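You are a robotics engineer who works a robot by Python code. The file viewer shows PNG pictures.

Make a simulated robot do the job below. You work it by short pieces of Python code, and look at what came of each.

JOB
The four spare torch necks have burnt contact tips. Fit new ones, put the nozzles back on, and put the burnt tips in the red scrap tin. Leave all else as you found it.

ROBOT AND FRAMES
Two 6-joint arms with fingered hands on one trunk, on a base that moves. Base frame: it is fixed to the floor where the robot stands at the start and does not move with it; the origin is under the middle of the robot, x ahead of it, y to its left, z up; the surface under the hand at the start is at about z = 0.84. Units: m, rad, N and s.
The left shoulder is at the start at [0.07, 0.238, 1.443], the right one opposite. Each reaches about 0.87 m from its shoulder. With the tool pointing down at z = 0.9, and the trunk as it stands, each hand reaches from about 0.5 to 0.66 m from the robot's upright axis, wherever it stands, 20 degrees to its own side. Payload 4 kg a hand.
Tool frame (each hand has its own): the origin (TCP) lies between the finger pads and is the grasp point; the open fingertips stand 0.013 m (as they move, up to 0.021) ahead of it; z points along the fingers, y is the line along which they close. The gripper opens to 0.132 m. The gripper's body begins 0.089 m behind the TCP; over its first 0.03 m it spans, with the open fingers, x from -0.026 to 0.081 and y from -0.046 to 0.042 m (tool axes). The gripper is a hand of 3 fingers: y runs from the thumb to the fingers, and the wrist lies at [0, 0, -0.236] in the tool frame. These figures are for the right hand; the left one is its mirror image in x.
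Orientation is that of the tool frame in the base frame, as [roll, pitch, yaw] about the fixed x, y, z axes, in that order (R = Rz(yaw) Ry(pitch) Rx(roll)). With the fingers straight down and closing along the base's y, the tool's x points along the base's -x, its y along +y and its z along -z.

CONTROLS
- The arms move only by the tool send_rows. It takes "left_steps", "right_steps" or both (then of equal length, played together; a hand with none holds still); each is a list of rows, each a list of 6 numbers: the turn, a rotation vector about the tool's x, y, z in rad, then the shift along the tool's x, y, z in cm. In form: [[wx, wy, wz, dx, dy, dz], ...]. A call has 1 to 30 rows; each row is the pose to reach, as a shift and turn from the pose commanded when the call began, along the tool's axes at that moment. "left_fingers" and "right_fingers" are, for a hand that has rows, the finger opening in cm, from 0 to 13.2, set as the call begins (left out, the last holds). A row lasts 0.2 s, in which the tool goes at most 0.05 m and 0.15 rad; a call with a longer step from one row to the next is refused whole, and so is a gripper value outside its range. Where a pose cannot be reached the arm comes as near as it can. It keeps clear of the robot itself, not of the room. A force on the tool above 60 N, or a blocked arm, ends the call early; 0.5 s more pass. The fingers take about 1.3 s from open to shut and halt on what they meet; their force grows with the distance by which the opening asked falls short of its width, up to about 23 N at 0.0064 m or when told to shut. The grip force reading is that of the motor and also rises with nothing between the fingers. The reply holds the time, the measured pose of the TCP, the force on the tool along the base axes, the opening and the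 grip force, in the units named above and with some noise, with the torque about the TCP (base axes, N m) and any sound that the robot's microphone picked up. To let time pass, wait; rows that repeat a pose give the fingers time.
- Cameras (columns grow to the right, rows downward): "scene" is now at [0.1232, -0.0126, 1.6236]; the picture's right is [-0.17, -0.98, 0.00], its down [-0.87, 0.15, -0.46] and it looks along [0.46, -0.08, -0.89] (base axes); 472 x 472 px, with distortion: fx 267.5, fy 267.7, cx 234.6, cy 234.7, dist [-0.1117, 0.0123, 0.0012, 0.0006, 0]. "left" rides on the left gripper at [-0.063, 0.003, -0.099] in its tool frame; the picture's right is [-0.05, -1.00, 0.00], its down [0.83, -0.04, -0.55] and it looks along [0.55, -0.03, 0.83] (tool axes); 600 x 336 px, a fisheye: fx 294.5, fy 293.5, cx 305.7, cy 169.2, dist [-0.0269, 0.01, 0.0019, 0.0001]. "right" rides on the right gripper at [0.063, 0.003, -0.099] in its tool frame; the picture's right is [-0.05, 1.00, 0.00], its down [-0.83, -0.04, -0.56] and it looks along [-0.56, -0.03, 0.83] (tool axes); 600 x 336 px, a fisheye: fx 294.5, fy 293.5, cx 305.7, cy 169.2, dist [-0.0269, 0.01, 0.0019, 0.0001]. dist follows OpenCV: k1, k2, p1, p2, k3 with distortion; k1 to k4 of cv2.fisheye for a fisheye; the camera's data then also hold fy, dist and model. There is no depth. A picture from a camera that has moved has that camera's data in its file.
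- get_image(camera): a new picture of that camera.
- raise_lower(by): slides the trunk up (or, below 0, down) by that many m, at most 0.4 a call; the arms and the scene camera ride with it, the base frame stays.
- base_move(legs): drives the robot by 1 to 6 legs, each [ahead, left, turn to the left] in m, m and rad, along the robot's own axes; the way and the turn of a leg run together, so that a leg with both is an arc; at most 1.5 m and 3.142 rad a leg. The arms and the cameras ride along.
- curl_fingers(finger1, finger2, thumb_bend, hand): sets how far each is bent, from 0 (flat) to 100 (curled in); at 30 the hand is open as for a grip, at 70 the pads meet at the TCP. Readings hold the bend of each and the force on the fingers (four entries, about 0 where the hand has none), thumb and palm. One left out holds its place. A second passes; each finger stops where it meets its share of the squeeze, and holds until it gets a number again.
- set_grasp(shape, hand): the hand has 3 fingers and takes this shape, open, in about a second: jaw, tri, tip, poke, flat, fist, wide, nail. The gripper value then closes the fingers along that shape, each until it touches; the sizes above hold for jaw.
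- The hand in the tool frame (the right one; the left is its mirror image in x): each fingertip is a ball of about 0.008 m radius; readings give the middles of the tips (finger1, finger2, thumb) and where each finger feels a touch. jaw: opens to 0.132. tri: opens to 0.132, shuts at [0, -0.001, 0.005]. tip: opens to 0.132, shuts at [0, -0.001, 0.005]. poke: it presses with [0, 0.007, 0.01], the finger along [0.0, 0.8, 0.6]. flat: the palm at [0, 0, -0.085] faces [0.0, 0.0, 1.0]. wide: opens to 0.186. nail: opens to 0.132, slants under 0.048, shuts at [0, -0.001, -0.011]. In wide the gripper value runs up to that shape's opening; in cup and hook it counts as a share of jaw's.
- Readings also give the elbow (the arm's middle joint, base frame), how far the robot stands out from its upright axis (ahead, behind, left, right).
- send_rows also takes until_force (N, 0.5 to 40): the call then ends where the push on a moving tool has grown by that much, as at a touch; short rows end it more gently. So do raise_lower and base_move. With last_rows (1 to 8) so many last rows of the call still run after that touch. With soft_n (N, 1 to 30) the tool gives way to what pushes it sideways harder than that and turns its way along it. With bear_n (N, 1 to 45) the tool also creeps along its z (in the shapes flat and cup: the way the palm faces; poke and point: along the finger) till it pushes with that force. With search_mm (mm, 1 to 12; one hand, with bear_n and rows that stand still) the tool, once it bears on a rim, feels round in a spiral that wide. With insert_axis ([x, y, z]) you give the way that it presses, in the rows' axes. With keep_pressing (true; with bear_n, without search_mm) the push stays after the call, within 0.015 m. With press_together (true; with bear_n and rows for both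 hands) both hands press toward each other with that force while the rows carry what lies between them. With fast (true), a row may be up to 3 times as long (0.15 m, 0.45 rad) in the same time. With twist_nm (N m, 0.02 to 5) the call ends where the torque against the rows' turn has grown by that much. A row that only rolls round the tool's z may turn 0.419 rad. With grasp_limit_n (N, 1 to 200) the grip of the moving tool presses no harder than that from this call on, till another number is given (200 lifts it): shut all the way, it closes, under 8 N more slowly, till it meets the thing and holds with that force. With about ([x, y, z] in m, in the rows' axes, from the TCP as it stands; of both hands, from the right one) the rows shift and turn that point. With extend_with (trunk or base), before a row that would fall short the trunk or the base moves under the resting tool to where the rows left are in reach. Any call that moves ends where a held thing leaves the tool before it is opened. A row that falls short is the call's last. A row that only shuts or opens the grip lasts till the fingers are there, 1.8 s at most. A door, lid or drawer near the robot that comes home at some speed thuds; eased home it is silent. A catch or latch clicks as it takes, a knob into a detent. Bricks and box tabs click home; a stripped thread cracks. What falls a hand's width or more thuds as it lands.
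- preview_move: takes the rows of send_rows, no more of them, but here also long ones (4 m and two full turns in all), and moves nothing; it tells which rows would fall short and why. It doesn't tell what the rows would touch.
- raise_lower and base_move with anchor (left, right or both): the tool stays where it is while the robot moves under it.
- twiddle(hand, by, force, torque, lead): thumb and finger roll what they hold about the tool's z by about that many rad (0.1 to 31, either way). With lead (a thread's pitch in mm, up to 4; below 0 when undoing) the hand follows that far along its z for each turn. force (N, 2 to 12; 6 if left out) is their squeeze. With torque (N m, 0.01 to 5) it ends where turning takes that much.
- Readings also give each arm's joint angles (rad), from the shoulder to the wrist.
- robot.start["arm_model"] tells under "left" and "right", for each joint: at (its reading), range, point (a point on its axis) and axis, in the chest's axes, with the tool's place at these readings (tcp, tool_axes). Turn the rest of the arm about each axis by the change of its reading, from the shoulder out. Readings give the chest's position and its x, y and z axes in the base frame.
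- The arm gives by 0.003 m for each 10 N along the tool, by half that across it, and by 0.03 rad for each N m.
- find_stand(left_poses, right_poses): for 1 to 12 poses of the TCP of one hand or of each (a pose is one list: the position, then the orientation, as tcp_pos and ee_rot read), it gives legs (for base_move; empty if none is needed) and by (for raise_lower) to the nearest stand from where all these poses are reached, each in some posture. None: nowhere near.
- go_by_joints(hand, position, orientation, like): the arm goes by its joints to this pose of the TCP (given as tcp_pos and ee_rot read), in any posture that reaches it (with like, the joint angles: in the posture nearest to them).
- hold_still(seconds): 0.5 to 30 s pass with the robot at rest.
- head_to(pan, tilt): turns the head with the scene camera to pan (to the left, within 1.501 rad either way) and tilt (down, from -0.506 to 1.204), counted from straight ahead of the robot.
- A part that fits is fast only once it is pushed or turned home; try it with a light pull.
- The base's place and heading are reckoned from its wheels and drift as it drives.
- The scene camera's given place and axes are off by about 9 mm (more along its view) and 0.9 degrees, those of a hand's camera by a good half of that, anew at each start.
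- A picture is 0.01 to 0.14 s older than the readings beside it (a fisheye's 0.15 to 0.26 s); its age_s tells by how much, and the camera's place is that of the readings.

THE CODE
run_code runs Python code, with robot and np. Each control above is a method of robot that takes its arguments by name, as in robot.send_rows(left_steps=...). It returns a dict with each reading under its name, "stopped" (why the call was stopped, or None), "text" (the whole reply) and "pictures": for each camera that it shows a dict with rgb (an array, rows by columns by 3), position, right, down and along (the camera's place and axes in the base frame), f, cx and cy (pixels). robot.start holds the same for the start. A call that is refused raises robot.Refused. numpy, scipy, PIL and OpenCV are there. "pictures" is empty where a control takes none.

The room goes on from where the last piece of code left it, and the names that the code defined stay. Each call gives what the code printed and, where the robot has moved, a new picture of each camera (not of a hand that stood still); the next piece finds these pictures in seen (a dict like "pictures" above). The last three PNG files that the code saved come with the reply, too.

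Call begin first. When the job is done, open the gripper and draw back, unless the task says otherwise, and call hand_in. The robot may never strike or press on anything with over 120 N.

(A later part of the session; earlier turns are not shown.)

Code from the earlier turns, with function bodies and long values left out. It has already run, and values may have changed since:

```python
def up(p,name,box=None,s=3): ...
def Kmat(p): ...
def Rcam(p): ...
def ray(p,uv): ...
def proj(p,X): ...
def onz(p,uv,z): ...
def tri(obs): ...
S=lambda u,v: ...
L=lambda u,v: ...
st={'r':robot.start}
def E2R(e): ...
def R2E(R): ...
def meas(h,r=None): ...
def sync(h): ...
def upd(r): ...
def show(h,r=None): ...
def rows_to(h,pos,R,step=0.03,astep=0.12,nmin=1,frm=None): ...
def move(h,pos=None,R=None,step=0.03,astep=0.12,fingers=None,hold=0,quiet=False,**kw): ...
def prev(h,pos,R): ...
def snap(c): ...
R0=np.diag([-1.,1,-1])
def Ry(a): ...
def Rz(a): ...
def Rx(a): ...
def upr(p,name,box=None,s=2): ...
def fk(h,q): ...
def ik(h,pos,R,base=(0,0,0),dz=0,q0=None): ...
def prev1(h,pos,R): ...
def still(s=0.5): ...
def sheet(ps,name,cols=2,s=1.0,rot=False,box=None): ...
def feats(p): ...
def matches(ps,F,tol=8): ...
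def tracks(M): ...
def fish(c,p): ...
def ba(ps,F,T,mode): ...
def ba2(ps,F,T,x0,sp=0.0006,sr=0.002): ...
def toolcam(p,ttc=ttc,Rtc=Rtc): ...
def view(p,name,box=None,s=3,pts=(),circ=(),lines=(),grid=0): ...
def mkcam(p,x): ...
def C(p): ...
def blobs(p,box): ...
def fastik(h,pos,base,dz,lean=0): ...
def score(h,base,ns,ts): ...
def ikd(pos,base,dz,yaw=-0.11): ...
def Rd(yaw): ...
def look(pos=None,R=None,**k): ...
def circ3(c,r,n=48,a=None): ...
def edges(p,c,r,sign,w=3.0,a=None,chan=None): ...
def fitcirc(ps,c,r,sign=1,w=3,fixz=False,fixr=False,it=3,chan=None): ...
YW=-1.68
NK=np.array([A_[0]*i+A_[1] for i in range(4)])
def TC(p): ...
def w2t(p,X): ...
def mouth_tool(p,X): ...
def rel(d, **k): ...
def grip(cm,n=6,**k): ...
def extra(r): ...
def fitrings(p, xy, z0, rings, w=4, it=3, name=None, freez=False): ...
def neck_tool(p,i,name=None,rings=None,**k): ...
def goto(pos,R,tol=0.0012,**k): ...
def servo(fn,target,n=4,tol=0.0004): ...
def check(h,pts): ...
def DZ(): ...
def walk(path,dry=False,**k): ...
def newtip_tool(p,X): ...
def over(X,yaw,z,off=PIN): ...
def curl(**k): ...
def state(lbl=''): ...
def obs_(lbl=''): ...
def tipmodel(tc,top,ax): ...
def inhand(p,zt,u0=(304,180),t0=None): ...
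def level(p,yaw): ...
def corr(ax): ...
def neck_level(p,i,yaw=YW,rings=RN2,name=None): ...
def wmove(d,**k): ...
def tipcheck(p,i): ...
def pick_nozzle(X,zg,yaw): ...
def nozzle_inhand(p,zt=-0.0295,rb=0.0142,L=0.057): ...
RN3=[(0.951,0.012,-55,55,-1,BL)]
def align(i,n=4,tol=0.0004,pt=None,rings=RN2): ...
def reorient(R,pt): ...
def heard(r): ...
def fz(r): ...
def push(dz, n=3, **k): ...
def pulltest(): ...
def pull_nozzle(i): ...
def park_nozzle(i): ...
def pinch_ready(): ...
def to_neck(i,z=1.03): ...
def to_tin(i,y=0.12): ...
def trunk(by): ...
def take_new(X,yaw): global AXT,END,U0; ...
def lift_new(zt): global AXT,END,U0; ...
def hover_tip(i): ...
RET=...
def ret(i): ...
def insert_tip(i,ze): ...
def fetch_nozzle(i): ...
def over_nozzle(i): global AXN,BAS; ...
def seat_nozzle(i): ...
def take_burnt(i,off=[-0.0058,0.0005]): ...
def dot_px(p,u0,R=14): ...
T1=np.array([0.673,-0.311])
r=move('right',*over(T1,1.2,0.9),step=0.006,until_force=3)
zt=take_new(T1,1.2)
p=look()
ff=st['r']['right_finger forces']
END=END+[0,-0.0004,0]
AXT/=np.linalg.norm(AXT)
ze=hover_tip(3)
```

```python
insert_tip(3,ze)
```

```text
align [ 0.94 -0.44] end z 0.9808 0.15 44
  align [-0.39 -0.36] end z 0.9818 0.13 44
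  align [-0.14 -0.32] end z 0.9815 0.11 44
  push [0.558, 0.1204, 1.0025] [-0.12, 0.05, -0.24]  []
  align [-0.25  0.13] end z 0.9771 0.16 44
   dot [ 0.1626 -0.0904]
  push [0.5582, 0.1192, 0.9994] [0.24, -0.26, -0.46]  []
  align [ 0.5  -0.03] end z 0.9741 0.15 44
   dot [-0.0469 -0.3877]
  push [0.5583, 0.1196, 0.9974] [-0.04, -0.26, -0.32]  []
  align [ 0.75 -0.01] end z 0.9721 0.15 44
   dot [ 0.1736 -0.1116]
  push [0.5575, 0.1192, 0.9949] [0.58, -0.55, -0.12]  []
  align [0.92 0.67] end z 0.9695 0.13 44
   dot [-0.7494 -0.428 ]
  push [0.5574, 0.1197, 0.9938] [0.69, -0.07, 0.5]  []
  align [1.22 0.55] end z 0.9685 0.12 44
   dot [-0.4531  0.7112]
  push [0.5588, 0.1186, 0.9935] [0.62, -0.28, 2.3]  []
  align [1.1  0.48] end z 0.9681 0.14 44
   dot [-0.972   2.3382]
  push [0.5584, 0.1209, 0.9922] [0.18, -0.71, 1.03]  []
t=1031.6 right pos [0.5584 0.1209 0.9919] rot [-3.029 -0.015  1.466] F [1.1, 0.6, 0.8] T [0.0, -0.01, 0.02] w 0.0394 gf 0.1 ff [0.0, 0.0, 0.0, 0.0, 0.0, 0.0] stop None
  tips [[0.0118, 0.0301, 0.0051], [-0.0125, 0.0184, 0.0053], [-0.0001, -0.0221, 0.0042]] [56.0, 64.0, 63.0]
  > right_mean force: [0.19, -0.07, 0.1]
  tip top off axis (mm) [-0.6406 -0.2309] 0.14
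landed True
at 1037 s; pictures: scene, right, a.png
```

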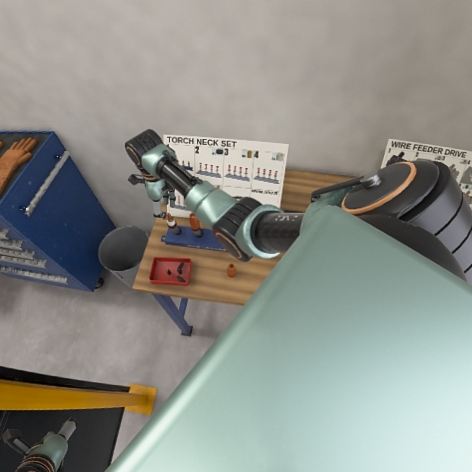

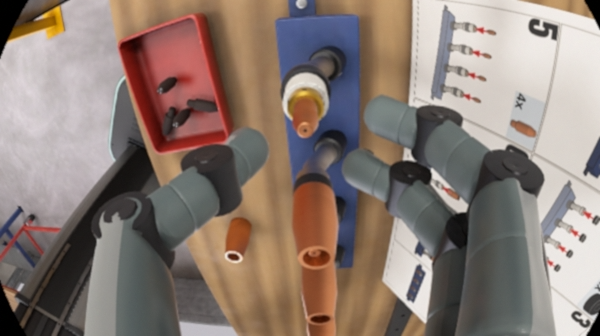

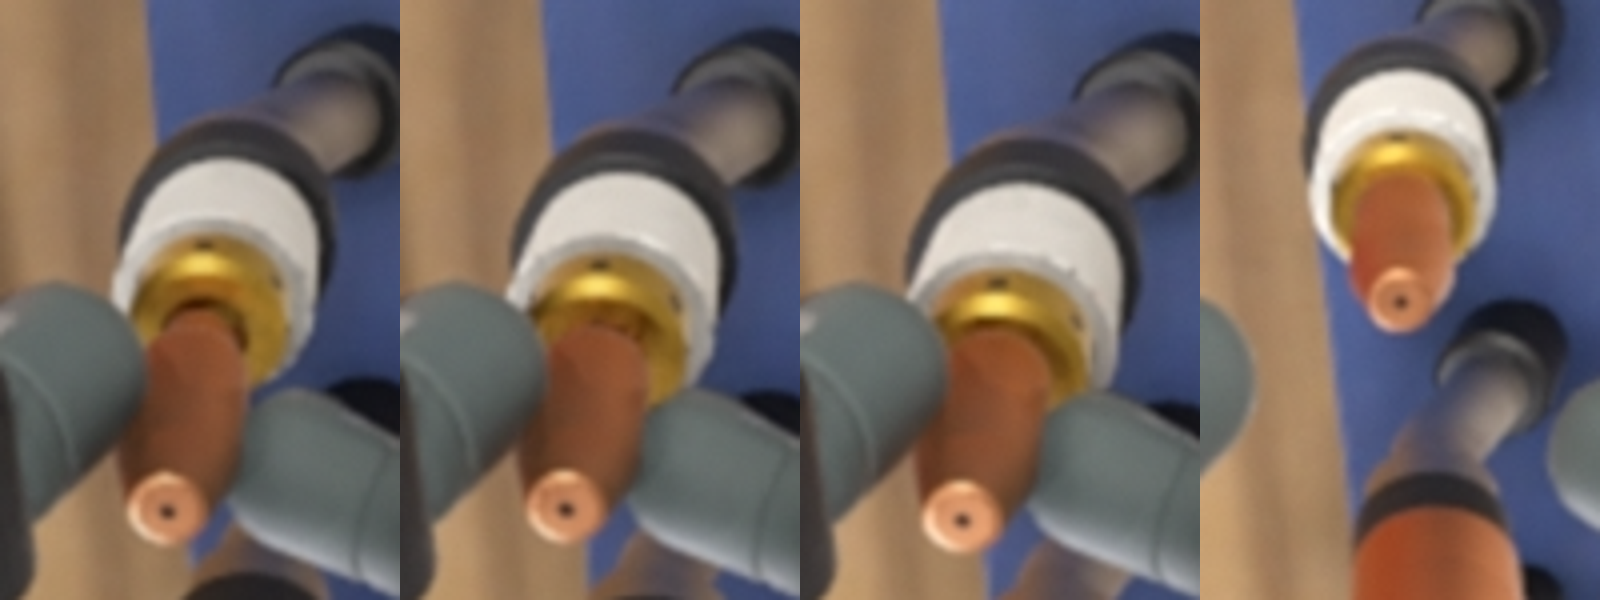

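```python
fetch_nozzle(3); over_nozzle(3)
```

```text
t=1041.4 right pos [ 0.4293 -0.0903  0.9491] rot [-3.137  0.002  1.457] F [-0.5, -0.2, -0.1] T [0.03, -0.01, 0.0] w 0.0393 gf 0.1 ff [0.0, 0.0, 0.0, 0.0, 0.0, 0.1] stop None
t=1045.8 right pos [ 0.4295 -0.0901  0.9491] rot [-3.137  0.002  1.457] F [0.1, 0.2, 0.5] T [0.01, 0.01, 0.03] w 0.0468 gf 0.0 ff [0.1, 0.1, 0.0, 0.1, 0.0, 0.0] stop None
  tips [[0.0114, 0.0311, 0.0048], [-0.012, 0.0313, 0.0053], [-0.0006, -0.0325, 0.0045]] [56.0, 56.0, 56.0]
nozzle at [ 0.4334 -0.0884  0.8955] 0.008049667543124752 0.03185914161862695
  servo [-0.33  0.09] [ 0.4318 -0.0868  0.918 ]
t=1053.5 right pos [ 0.4316 -0.0864  0.8666] rot [3.139 0.002 1.457] F [-0.1, -0.1, -0.5] T [0.02, 0.02, 0.0] w 0.0468 gf 0.2 ff [0.0, 0.1, 0.1, 0.0, 0.0, 0.0] stop None
  servo [-1.27  0.51] [ 0.4329 -0.0871  0.8666]
  servo [ 1.01 -0.33] [ 0.433 -0.089  0.866]
  servo [-0.85  1.16] [ 0.4318 -0.0869  0.8659]
t=1059.5 right pos [ 0.4319 -0.087   0.8656] rot [3.139 0.    1.457] F [0.0, 0.6, 0.1] T [0.03, 0.01, 0.0] w 0.0243 gf 16.3 ff [6.9, 7.8, 0.0, 0.2, 13.0, 0.0] stop None
  tips [[0.0119, 0.0185, 0.0055], [-0.0123, 0.0192, 0.0052], [-0.0003, -0.0187, 0.0027]] [64.0, 63.0, 63.0]
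  > right_mean force: [0.09, 0.0, 0.15]
  > right_touch: [[0.0069, 0.014, 0.0041], [-0.008, 0.0165, 0.0045], [-0.0007, -0.0125, 0.0042]]
(array([-0.0014,  0.0035, -0.0299]), np.float64(0.008172686829718185), np.float64(0.04547402829311806))
t=1062.3 right pos [ 0.4321 -0.0893  0.8961] rot [3.139 0.    1.457] F [0.8, 0.6, -1.3] T [0.0, 0.02, 0.02] w 0.0245 gf 23.1 ff [10.5, 11.8, 0.0, 0.1, 19.5, 0.0] stop None
  mouth [ -2.0695   3.7046 -29.5   ] 0.07 base [-0.1833  2.0482 27.5   ] 0.13 21 tilt [ 1.8941 -1.6633]
t=1067.8 right pos [0.5533 0.1122 1.05  ] rot [-3.139 -0.003  1.457] F [0.5, 0.2, -0.4] T [0.03, 0.01, 0.02] w 0.0244 gf 23.1 ff [11.0, 12.4, 0.1, 0.0, 19.3, 0.0] stop None
  mouth [ -2.0549   3.9863 -29.5   ] 0.07 base [ 0.0182  2.2399 27.5   ] 0.16 15 tilt [ 2.0815 -1.7535]
  align [1.32 0.5 ] end z 1.0178 0.04 19
  align [ 0.49 -0.46] end z 1.0177 0.04 19
  mouth [ -2.1808   3.5828 -29.5   ] 0.06 base [-0.4698  1.9364 27.5   ] 0.15 21 tilt [ 1.7184 -1.6535]
  align [1.36 0.14] end z 0.9764 0.08 19
  align [-0.26  0.53] end z 0.9768 0.06 19
at 1079 s; pictures: scene, right, a.png
```

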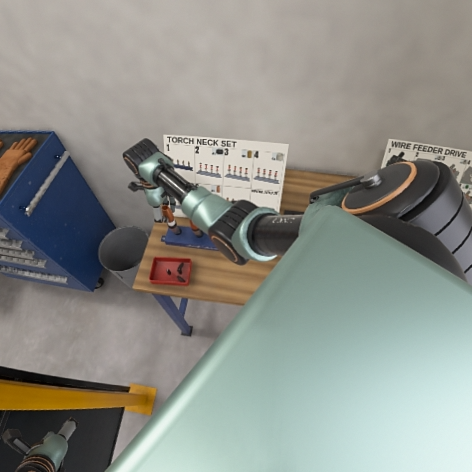

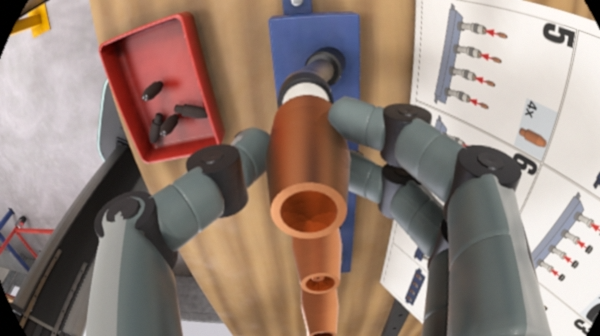

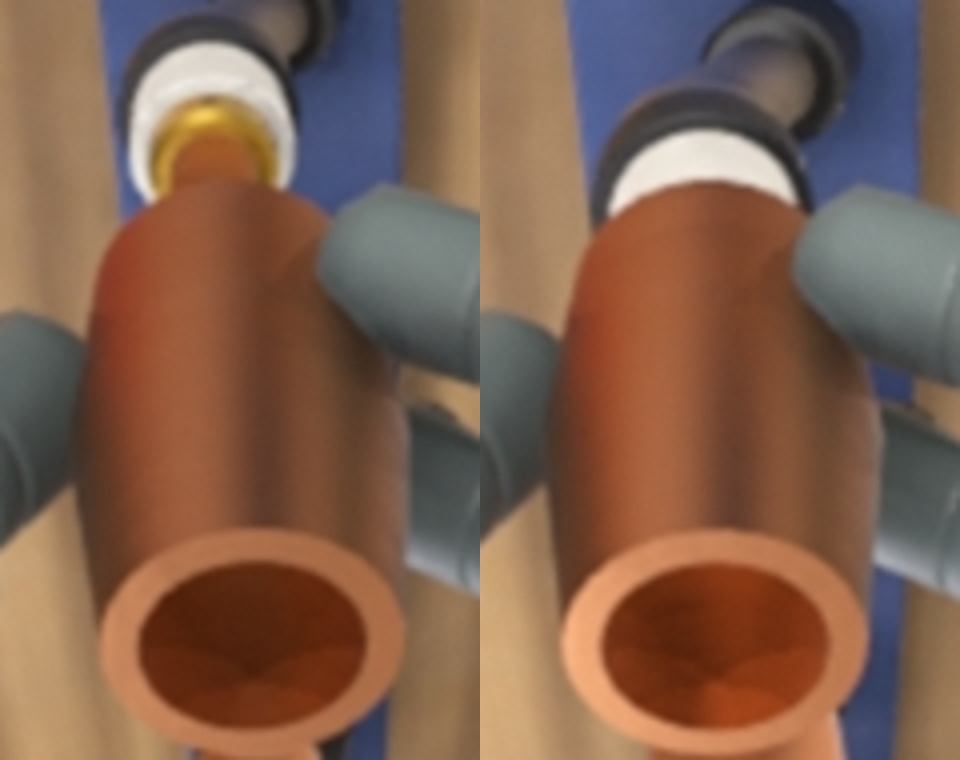

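```python
p=look(); c,AXN,BAS=nozzle_inhand(p); reorient(Rd(YW)@corr(AXN),BAS)
p,d,ze=align(3,n=3,tol=0.0007,pt=BAS,rings=RN3); nozzle_inhand(p)
seat_nozzle(3)
```

```text
mouth [ -2.1727   2.3221 -29.5   ] 0.02 base [-0.4116  1.6979 27.5   ] 0.16 21 tilt [ 1.7694 -0.6271]
  align [-0.44  0.63] end z 0.9774 0.06 19
  align [-0.11 -0.5 ] end z 0.9766 0.05 19
  mouth [ -2.174    2.3174 -29.5   ] 0.02 base [-0.4412  1.7424 27.5   ] 0.16 20 tilt [ 1.7409 -0.5777]
  push [0.5542, 0.1162, 1.0009] [0.23, 0.11, -1.17]  []
  push [0.5542, 0.1149, 0.9975] [0.06, 0.19, -1.03]  []
  push [0.5531, 0.1147, 0.9959] [0.07, 0.02, -0.79]  []
  push [0.5539, 0.1142, 0.9919] [0.11, -0.27, -0.71]  []
  push [0.5556, 0.1147, 0.9896] [-0.6, 0.01, -1.39]  []
  push [0.5539, 0.1145, 0.9873] [-0.15, -0.19, -0.83]  []
  push [0.5543, 0.1162, 0.9844] [-0.01, -0.56, 1.52]  []
  push [0.5542, 0.1157, 0.9839] [-0.61, -0.69, 3.75]  []
  push [0.5544, 0.1157, 0.9817] [-0.1, -1.03, 5.57]  []
  push [0.5542, 0.1153, 0.9804] [-0.39, -1.63, 7.33]  []
  push [0.555, 0.1155, 0.9795] [-1.17, -2.04, 10.65]  []
  push [0.5539, 0.1163, 0.98] [-1.29, -2.67, 12.41]  []
  push [0.5539, 0.1145, 0.9777] [-1.23, -3.09, 15.48]  []
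  push [0.5546, 0.1145, 0.9748] [-1.08, -3.76, 12.88]  ['heard: snap']
  push [0.5545, 0.1154, 0.974] [-1.32, -4.92, 17.41]  []
  push [0.5544, 0.1153, 0.9736] [-1.76, -4.07, 19.61]  []
snap True
  push [0.5544, 0.1153, 0.9739] [-1.53, -3.55, 15.41]  []
  push [0.5545, 0.1153, 0.9743] [-2.37, -3.53, 10.37]  []
  push [0.5545, 0.1154, 0.9745] [-2.67, -3.55, 6.77]  []
  push [0.5543, 0.115, 0.9749] [-0.48, -2.29, 1.59]  []
  push [0.5543, 0.115, 0.9752] [0.04, -2.06, -1.41]  []
  push [0.5543, 0.115, 0.9752] [-0.17, -2.35, -1.84]  []
  push [0.555, 0.1157, 0.9761] [-0.36, -2.1, -5.94]  []
  push [0.555, 0.1158, 0.9759] [-1.2, -2.98, -3.9]  []
holds True
t=1112.6 right pos [0.5544 0.1159 0.9753] rot [3.13  0.034 1.461] F [0.2, -0.1, -0.4] T [-0.01, -0.02, -0.01] w 0.0464 gf 0.0 ff [0.1, 0.0, 0.0, 0.0, 0.0, 0.0] stop None
  tips [[0.0116, 0.0307, 0.0053], [-0.0123, 0.0308, 0.0047], [-0.0002, -0.0314, 0.0042]] [56.0, 56.0, 56.0]
[-0.0006  0.0013  0.0338] 0.008091665541500296 [0.5567 0.1143 1.0075] [0.5555 0.1124 1.0075]
at 1118 s; pictures: scene, right, a.png
```

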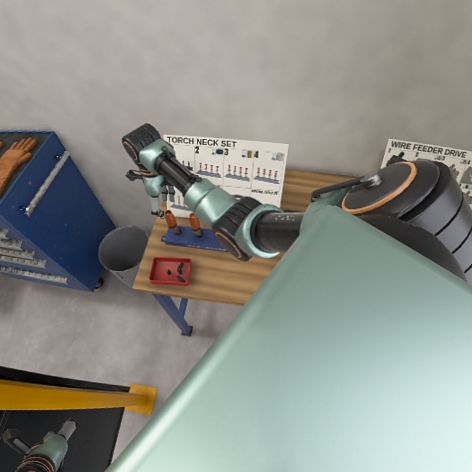

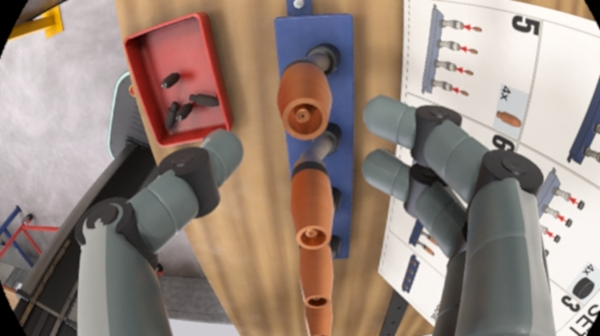

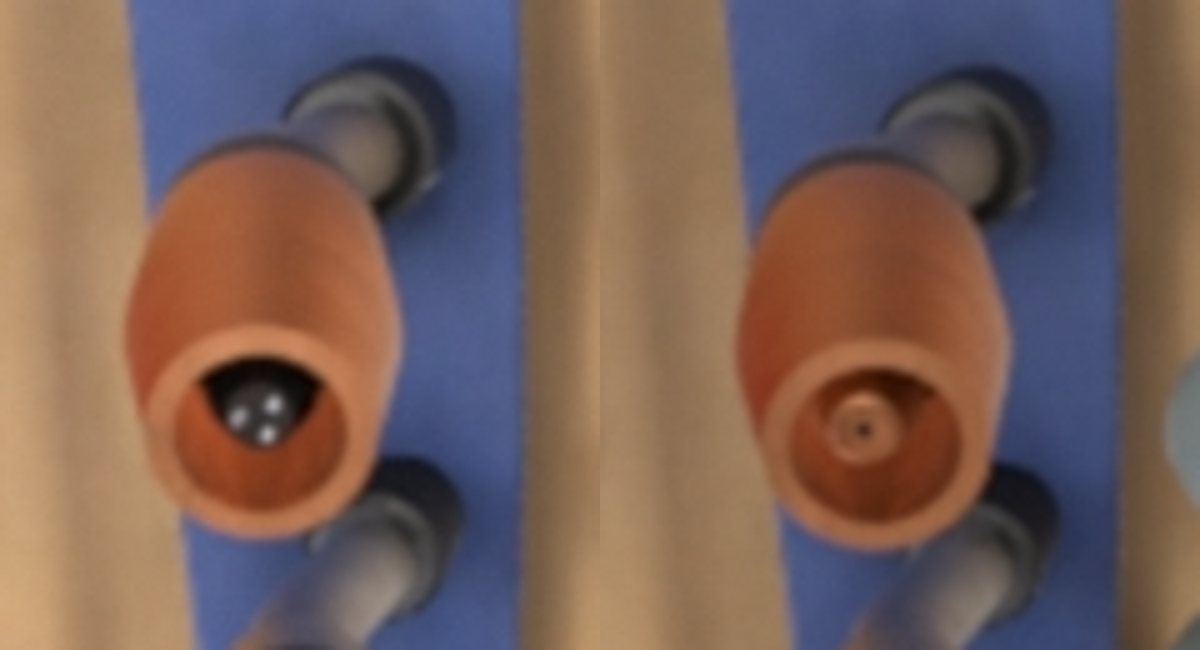

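```python
grip(9,5)
A1=([0.465,0.045,0.995],Rz(0.35)@Ry(-0.55)@R0); A2=([0.465,-0.082,0.995],Rz(-0.1)@Ry(-0.55)@R0)
pth=[([0.50,0.09,1.04],Rd(YW)),([0.48,0.05,1.04],Rz(0.35)@Ry(-0.3)@R0),A1,A2]
t=check('right',pth); print(t); assert 'every' in t
for q in pth[:2]: move('right',*q,quiet=True)
s1=look(*A1); s2=look(*A2)
upr(s1,'a.png',(130,40,500,300),4); upr(s2,'b.png',(130,40,500,300),4)
```

```text
t=1119.5 right pos [0.5554 0.1151 1.0413] rot [3.135 0.001 1.461] F [-0.2, -0.1, -0.3] T [-0.01, 0.0, 0.02] w 0.0886 gf 0.0 ff [0.0, 0.0, 0.0, 0.0, 0.1, 0.0] stop None
  tips [[0.0121, 0.0523, 0.0048], [-0.0119, 0.0538, 0.0045], [0.0003, -0.0536, 0.004]] [43.0, 43.0, 43.0]
every row is in reach
at 1128 s; pictures: scene, right, a.png, b.png
```

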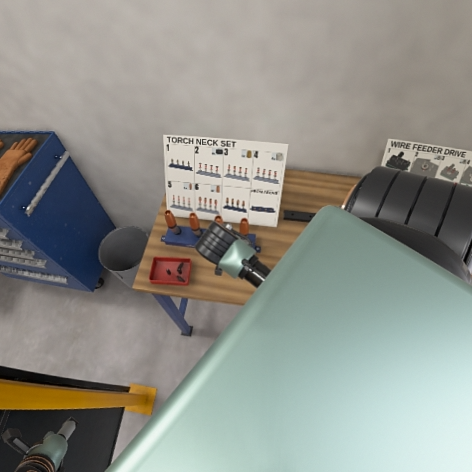

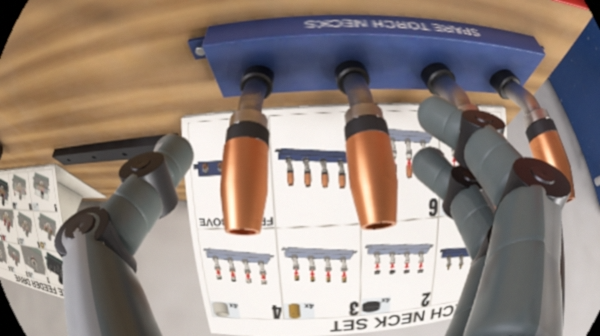

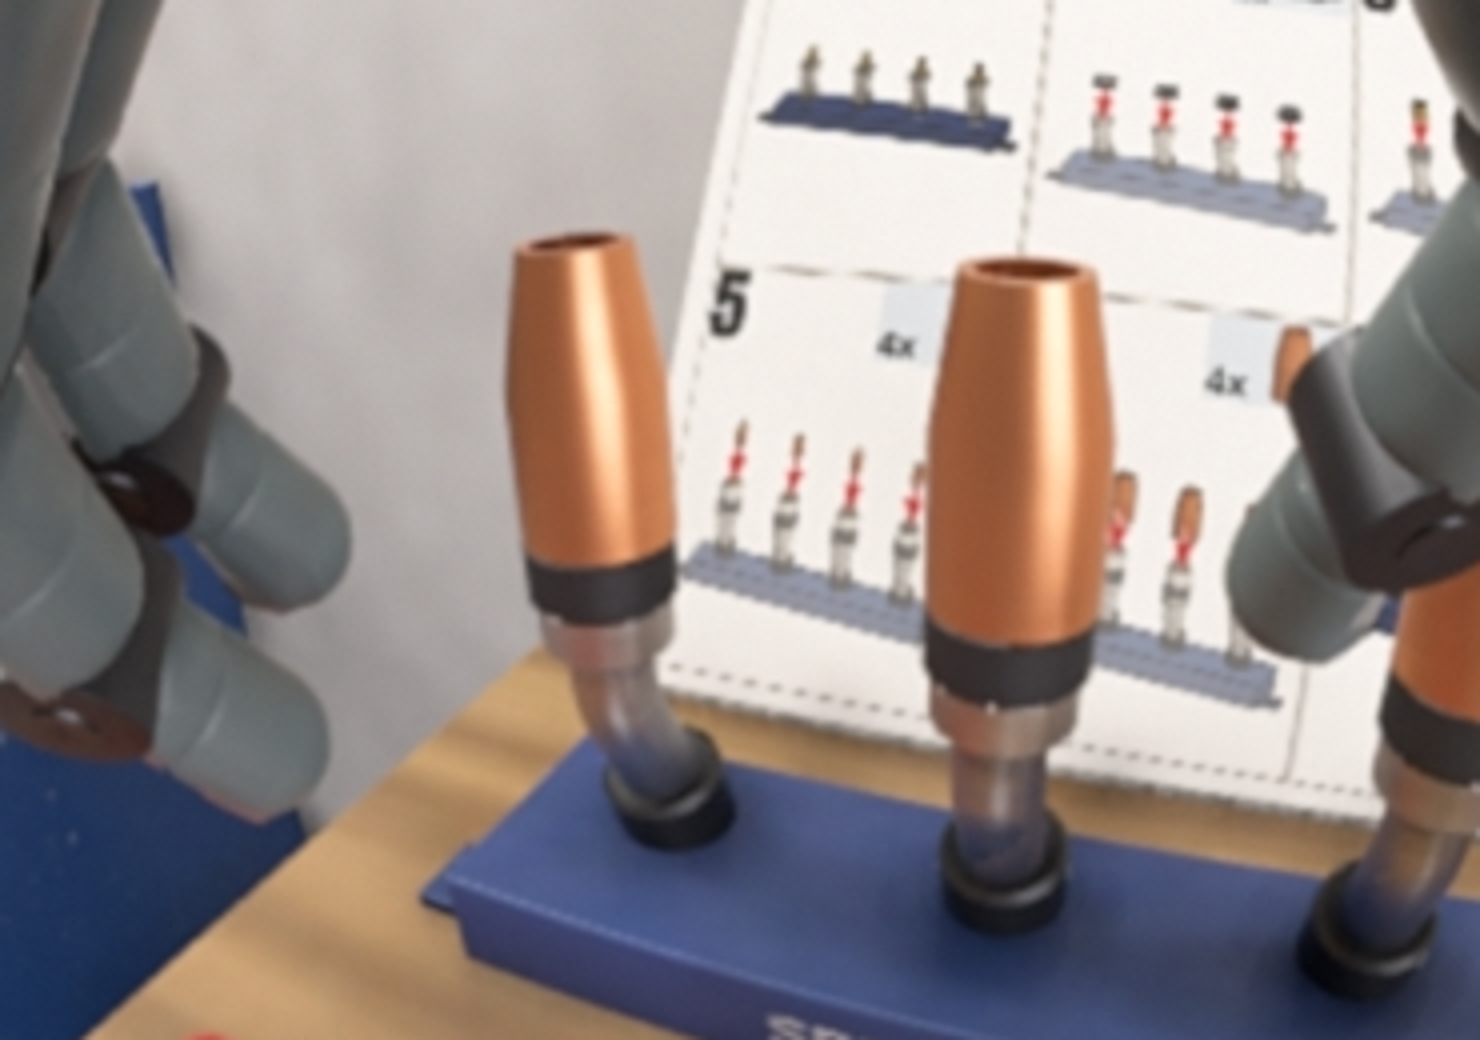

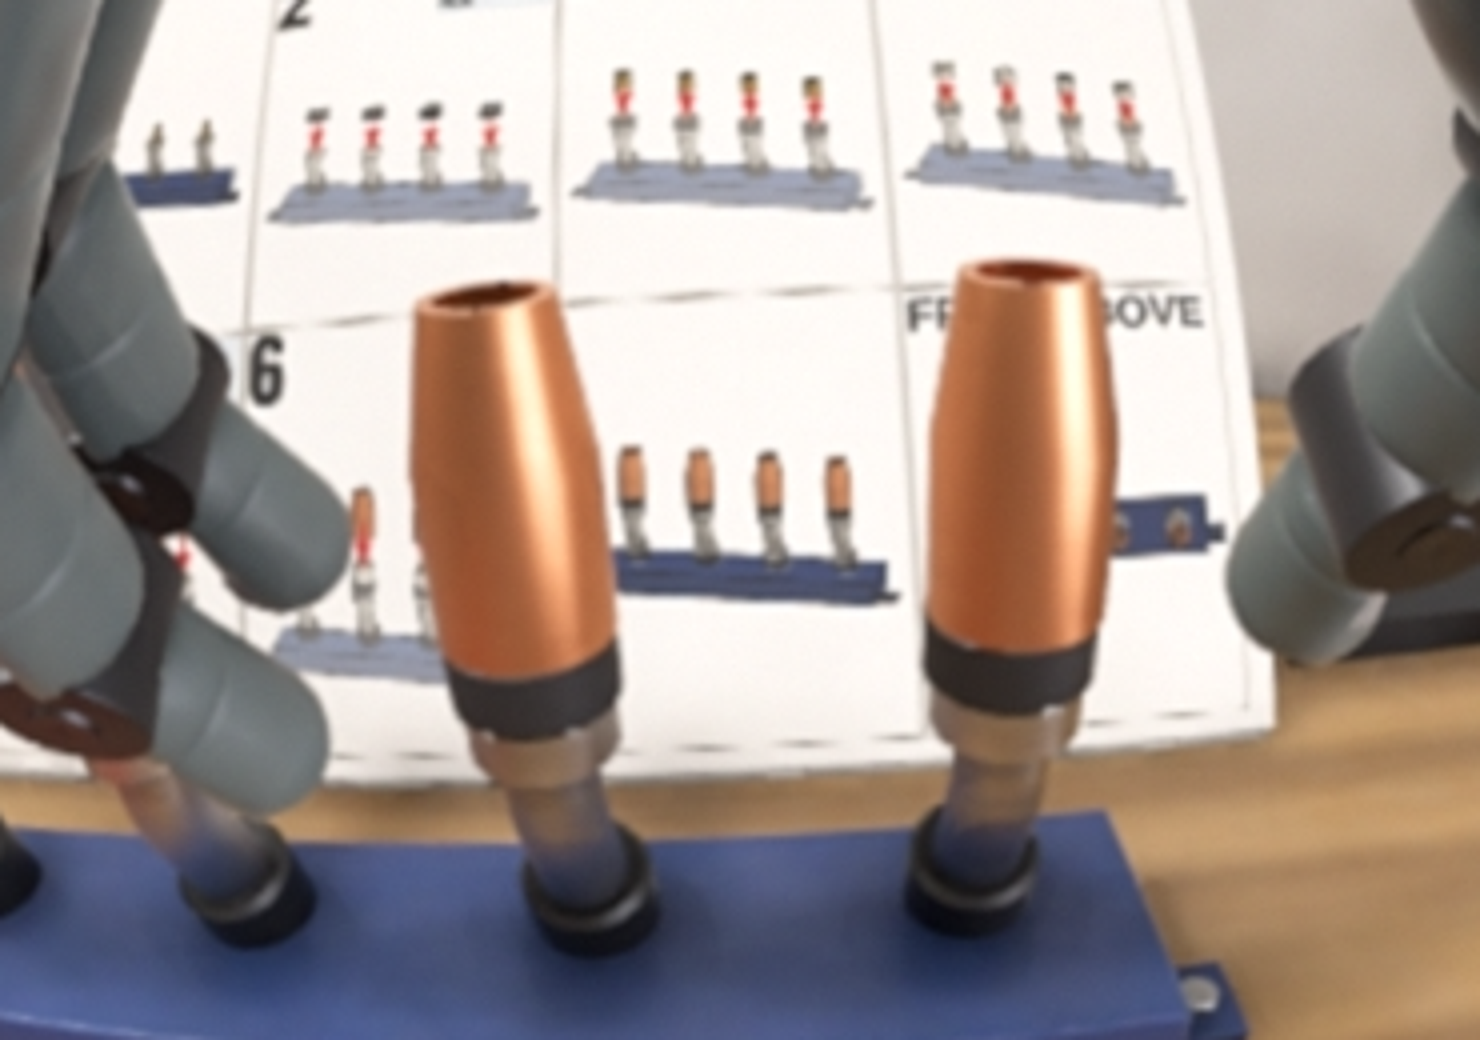

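```python
move('right',[0.44,-0.04,0.99],Rd(-0.4),fingers=3,quiet=True)
assert walk([([0.435,0.02,0.96],YW),([0.427,0.10,0.92],YW)])
upd(robot.curl_fingers(hand='right',finger1=61,finger2=61,thumb_bend=66))
t1=look(); t2=look([0.427,0.125,0.915])
view(t1,'a.png',(220,0,400,170),6,grid=10); view(t2,'b.png',(220,40,400,210),6,grid=10)
```

```text
t=1133.8 right pos [0.4267 0.1017 0.9217] rot [3.139 0.    1.464] F [-0.2, -0.1, 0.4] T [-0.01, 0.0, 0.0] w 0.0298 gf 0.1 ff [0.0, 0.1, 0.0, 0.0, 0.0, 0.1] stop None
at 1137 s; pictures: scene, right, a.png, b.png
```

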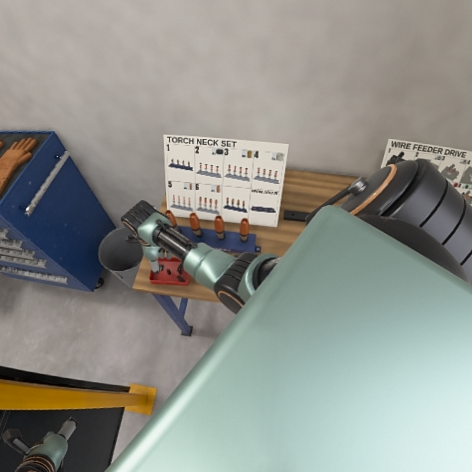

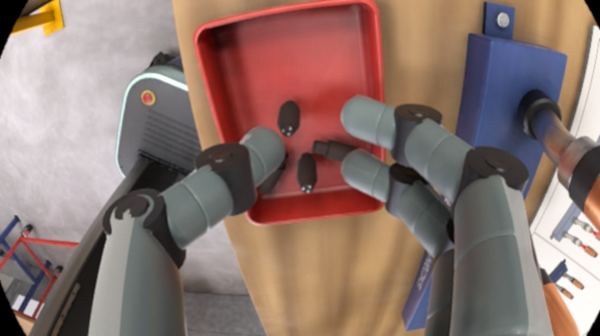

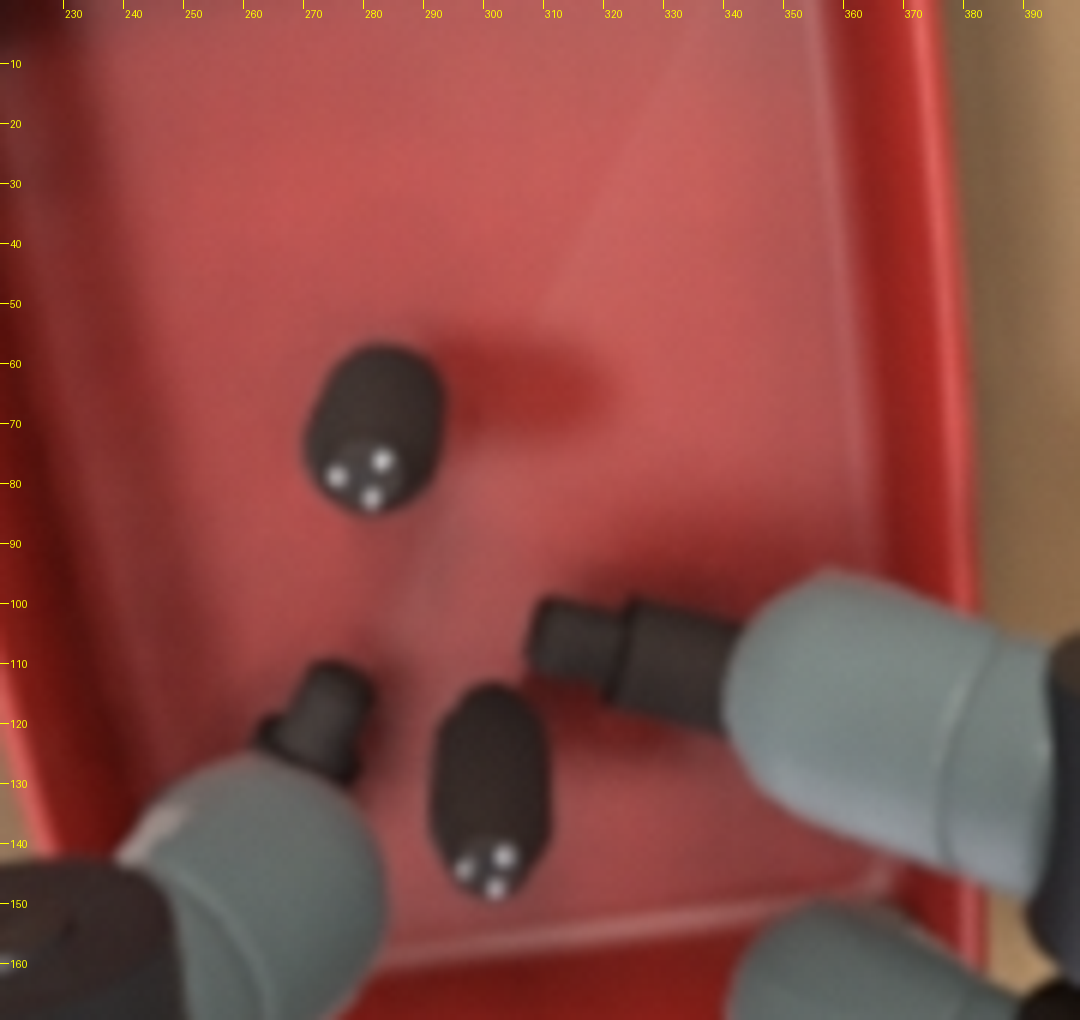

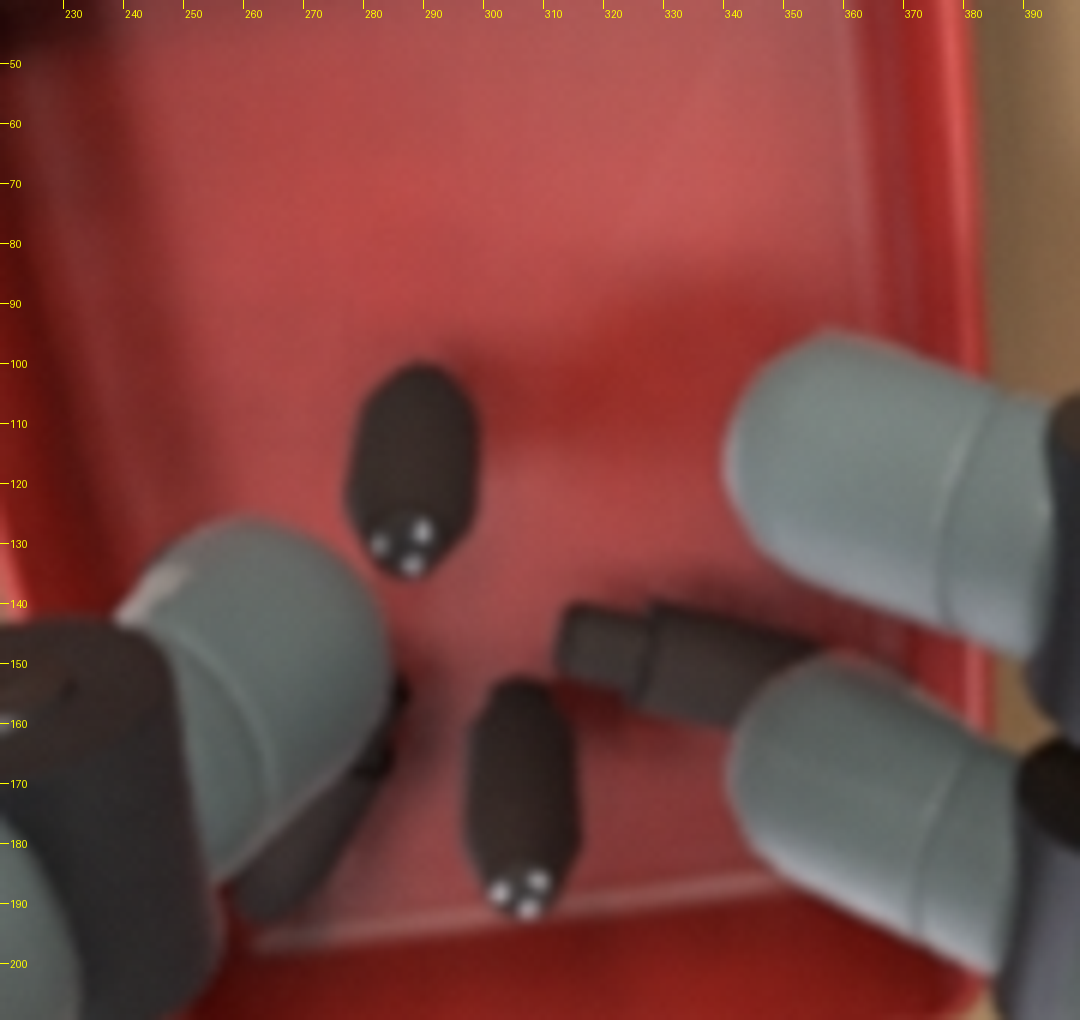

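```python
TA=(onz(t1,(280,79),0.8755)+onz(t2,(287,130.5),0.8755))/2; TB=(onz(t1,(301,145),0.8755)+onz(t2,(306.5,188.5),0.8755))/2
print(TA,TB,'walls',onz(t2,(300,192),0.842),onz(t2,(383,120),0.873),onz(t2,(222,120),0.873))
r=curl(finger1=63,finger2=63,thumb_bend=69)
TH=[0,-0.0108]; mid=(TA+TB)/2
goto(*over(mid,YW,0.90,off=TH))
r=move('right',*over(mid,YW,0.879,off=TH),step=0.004,until_force=2.5); assert not r['stopped']
u=(TA-TB)/np.linalg.norm(TA-TB)
r=move('right',*over(TA-0.002*u,YW,0.879,off=TH),step=0.003,until_force=2.5,hold=3); p1=look()
r=move('right',*over(mid,YW,0.879,off=TH),step=0.005,until_force=2.5)
r=move('right',*over(TB+0.002*u,YW,0.879,off=TH),step=0.003,until_force=2.5,hold=3)
wmove([0,0,0.045],step=0.01); grip(6,6)
p=look([0.428,0.105,0.93],Rd(YW)); up(p,'a.png',(150,0,450,220),4)
```

```text
[0.4209 0.1183 0.8755] [0.4248 0.0803 0.8755] walls [0.4157 0.0525 0.842 ] [0.4701 0.1153 0.873 ] [0.3883 0.1289 0.873 ]
t=1138.2 right pos [0.4303 0.1268 0.9163] rot [3.137 0.    1.464] F [-0.1, 0.1, 0.3] T [0.02, 0.02, 0.02] w 0.0177 gf 0.1 ff [0.0, 0.0, 0.0, 0.1, 0.0, 0.1] stop None
  tips [[0.0125, 0.019, 0.0049], [-0.0117, 0.0201, 0.0056], [-0.0002, -0.0105, 0.0037]] [63.0, 63.0, 69.0]
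  > right_mean force: [0.24, 0.05, -0.25]
t=1143.4 right pos [0.4328 0.0997 0.8774] rot [-3.136  0.004  1.454] F [0.3, 0.1, -0.1] T [0.02, -0.01, 0.01] w 0.0176 gf 0.1 ff [0.0, 0.0, 0.1, 0.1, 0.0, 0.0] stop None
t=1145.4 right pos [0.4308 0.1166 0.878 ] rot [-3.136  0.002  1.454] F [0.1, -0.2, -0.6] T [0.01, 0.02, 0.0] w 0.0176 gf 0.1 ff [0.0, 0.0, 0.1, 0.1, 0.0, 0.1] stop None
t=1147.3 right pos [0.433  0.0976 0.8787] rot [-3.136  0.002  1.454] F [-0.4, -0.2, 0.3] T [0.01, 0.0, -0.02] w 0.0176 gf 0.0 ff [0.1, 0.0, 0.0, 0.0, 0.0, 0.1] stop None
t=1149.3 right pos [0.4346 0.0827 0.8766] rot [-3.138  0.002  1.454] F [1.0, -0.2, -0.8] T [-0.03, -0.05, -0.01] w 0.0176 gf 0.0 ff [0.1, 0.0, 0.1, 0.0, 0.0, 0.0] stop None
t=1152.9 right pos [0.4348 0.0835 0.9226] rot [-3.136  0.002  1.454] F [-0.3, -0.1, 0.0] T [-0.02, -0.01, -0.03] w 0.0592 gf 0.0 ff [0.0, 0.1, 0.1, 0.0, 0.1, 0.0] stop None
  tips [[0.0119, 0.0384, 0.0053], [-0.0117, 0.0385, 0.0052], [0.0002, -0.0386, 0.0045]] [52.0, 52.0, 52.0]
at 1154 s; pictures: scene, right, a.png
```

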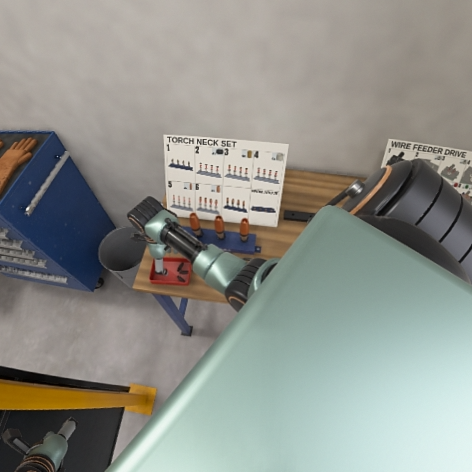

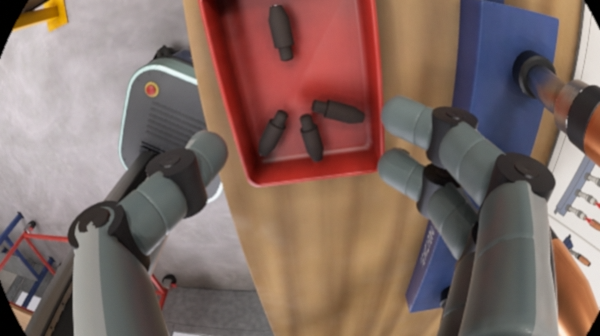

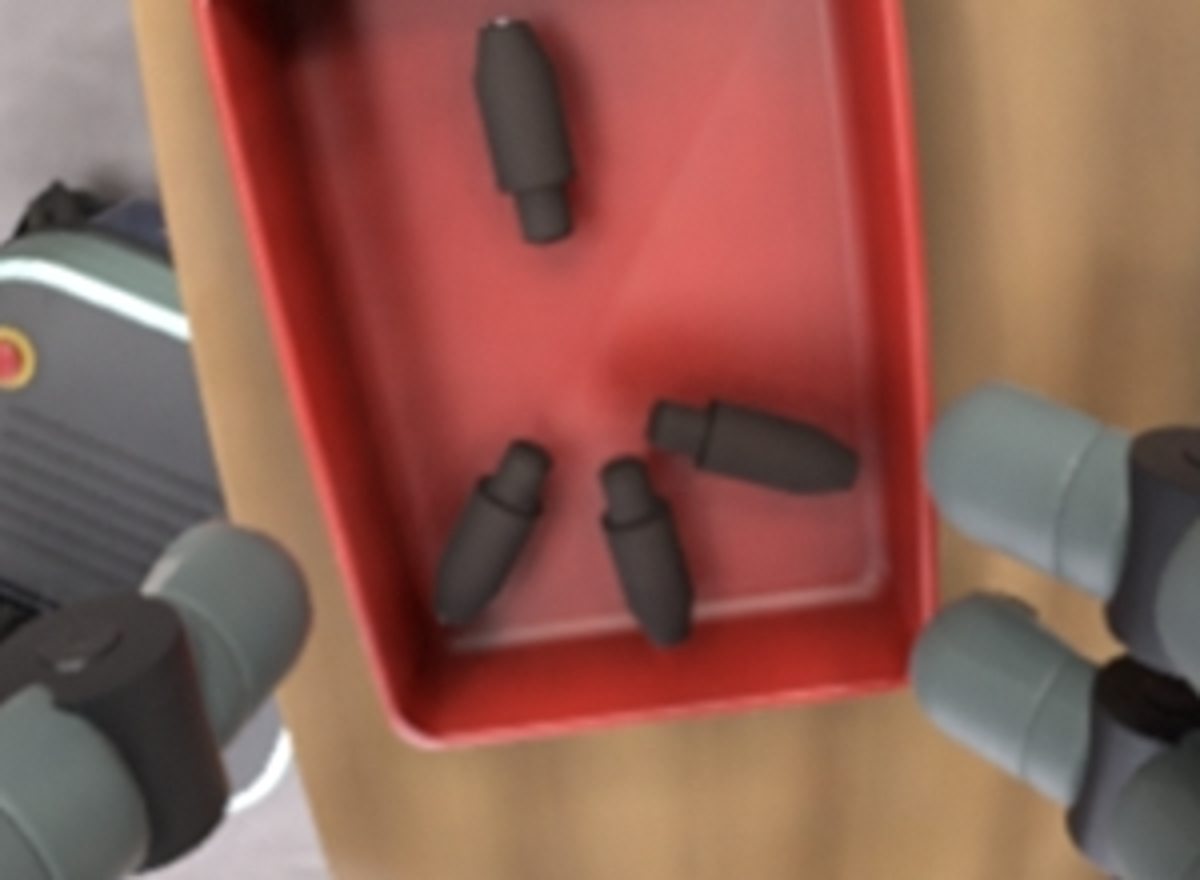

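```python
assert walk([([0.44,0.03,0.97],YW),([0.46,-0.03,1.03],YW)])
p=look([0.56,-0.005,1.075],Rz(-0.11)@Ry(-0.1)@R0); upr(p,'a.png',None,2.4)
Rf=Rz(0.5)@Ry(-0.45)@R0
t=check('right',[([0.40,-0.10,1.10],Rf)]); print(t)
move('right',[0.40,-0.10,1.10],Rf)
upd(robot.set_grasp(shape='jaw',hand='right')); grip(13.2,7)
r=upd(robot.send_rows(left_steps=[[0.]*6]*7,left_fingers=13.2)); show('left')
still(3); ps_=snap('scene'); up(ps_,'b.png',(120,110,400,330),4.5)
```

```text
t=1156.6 right pos [ 0.4603 -0.0296  1.0307] rot [-3.138 -0.001  1.455] F [0.6, 0.4, 0.3] T [0.01, 0.0, 0.04] w 0.0595 gf 0.1 ff [0.1, 0.0, 0.0, 0.1, 0.0, 0.0] stop None
right hand would fall short: row 1 (row 1: joint 3 at its end (1 is at the shoulder); short by 0.014 m and 0.052 rad; no clear posture reaches the last pose from here; it does with the base -0.071 m ahead and 0.071 to the left; it does with the tool turned by [-0.227, 0.087, -0.087] rad about the base axes; with extend_with the robot looks for a place from which the rows are in reach)
!! off by 0.012643575443678893 0.05000331162845453 time: 1162.3
left_tcp_pos: [-0.039, 0.2585, 1.0205]
left_ee_rot: [-3.141, 0.45, -2.214]
left_ft_force: [-0.9, -0.3, 0.2]
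left_ft_torque: [-0.01, -0.02, -0.01]
left_gripper_width: 0.0194
left_grip_force: 0.1
left_shape: jaw
left_bend: [64.0, 64.0, 64.0]
left_finger forces: [0.0, 0.1, 0.0, 0.0, 0.1, 0
t=1162.3 right pos [ 0.4089 -0.0911  1.0988] rot [ 3.13   0.432 -2.692] F [0.3, 0.0, -0.1] T [-0.05, 0.01, 0.02] w 0.0595 gf 0.1 ff [0.0, 0.0, 0.0, 0.0, 0.0, 0.0] stop None
t=1164.9 right pos [ 0.4089 -0.0911  1.0986] rot [ 3.13   0.43  -2.694] F [-0.3, 0.2, 1.0] T [-0.03, 0.0, -0.01] w 0.1308 gf 0.0 ff [0.0, 0.1, 0.0, 0.0, 0.1, 0.1] stop None
  tips [[0.0123, 0.0743, 0.0046], [-0.0116, 0.0736, 0.0053], [0.0, -0.0749, 0.0041]] [30.0, 30.0, 30.0]
t=1167.5 left pos [-0.039   0.2585  1.0205] rot [-3.141  0.45  -2.214] F [0.7, 0.2, -0.7] T [-0.03, -0.02, -0.05] w 0.1308 gf 0.0 ff [0.1, 0.1, 0.0, 0.0, 0.0, 0.0] stop None
at 1171 s; pictures: scene, right, left, a.png, b.png
```

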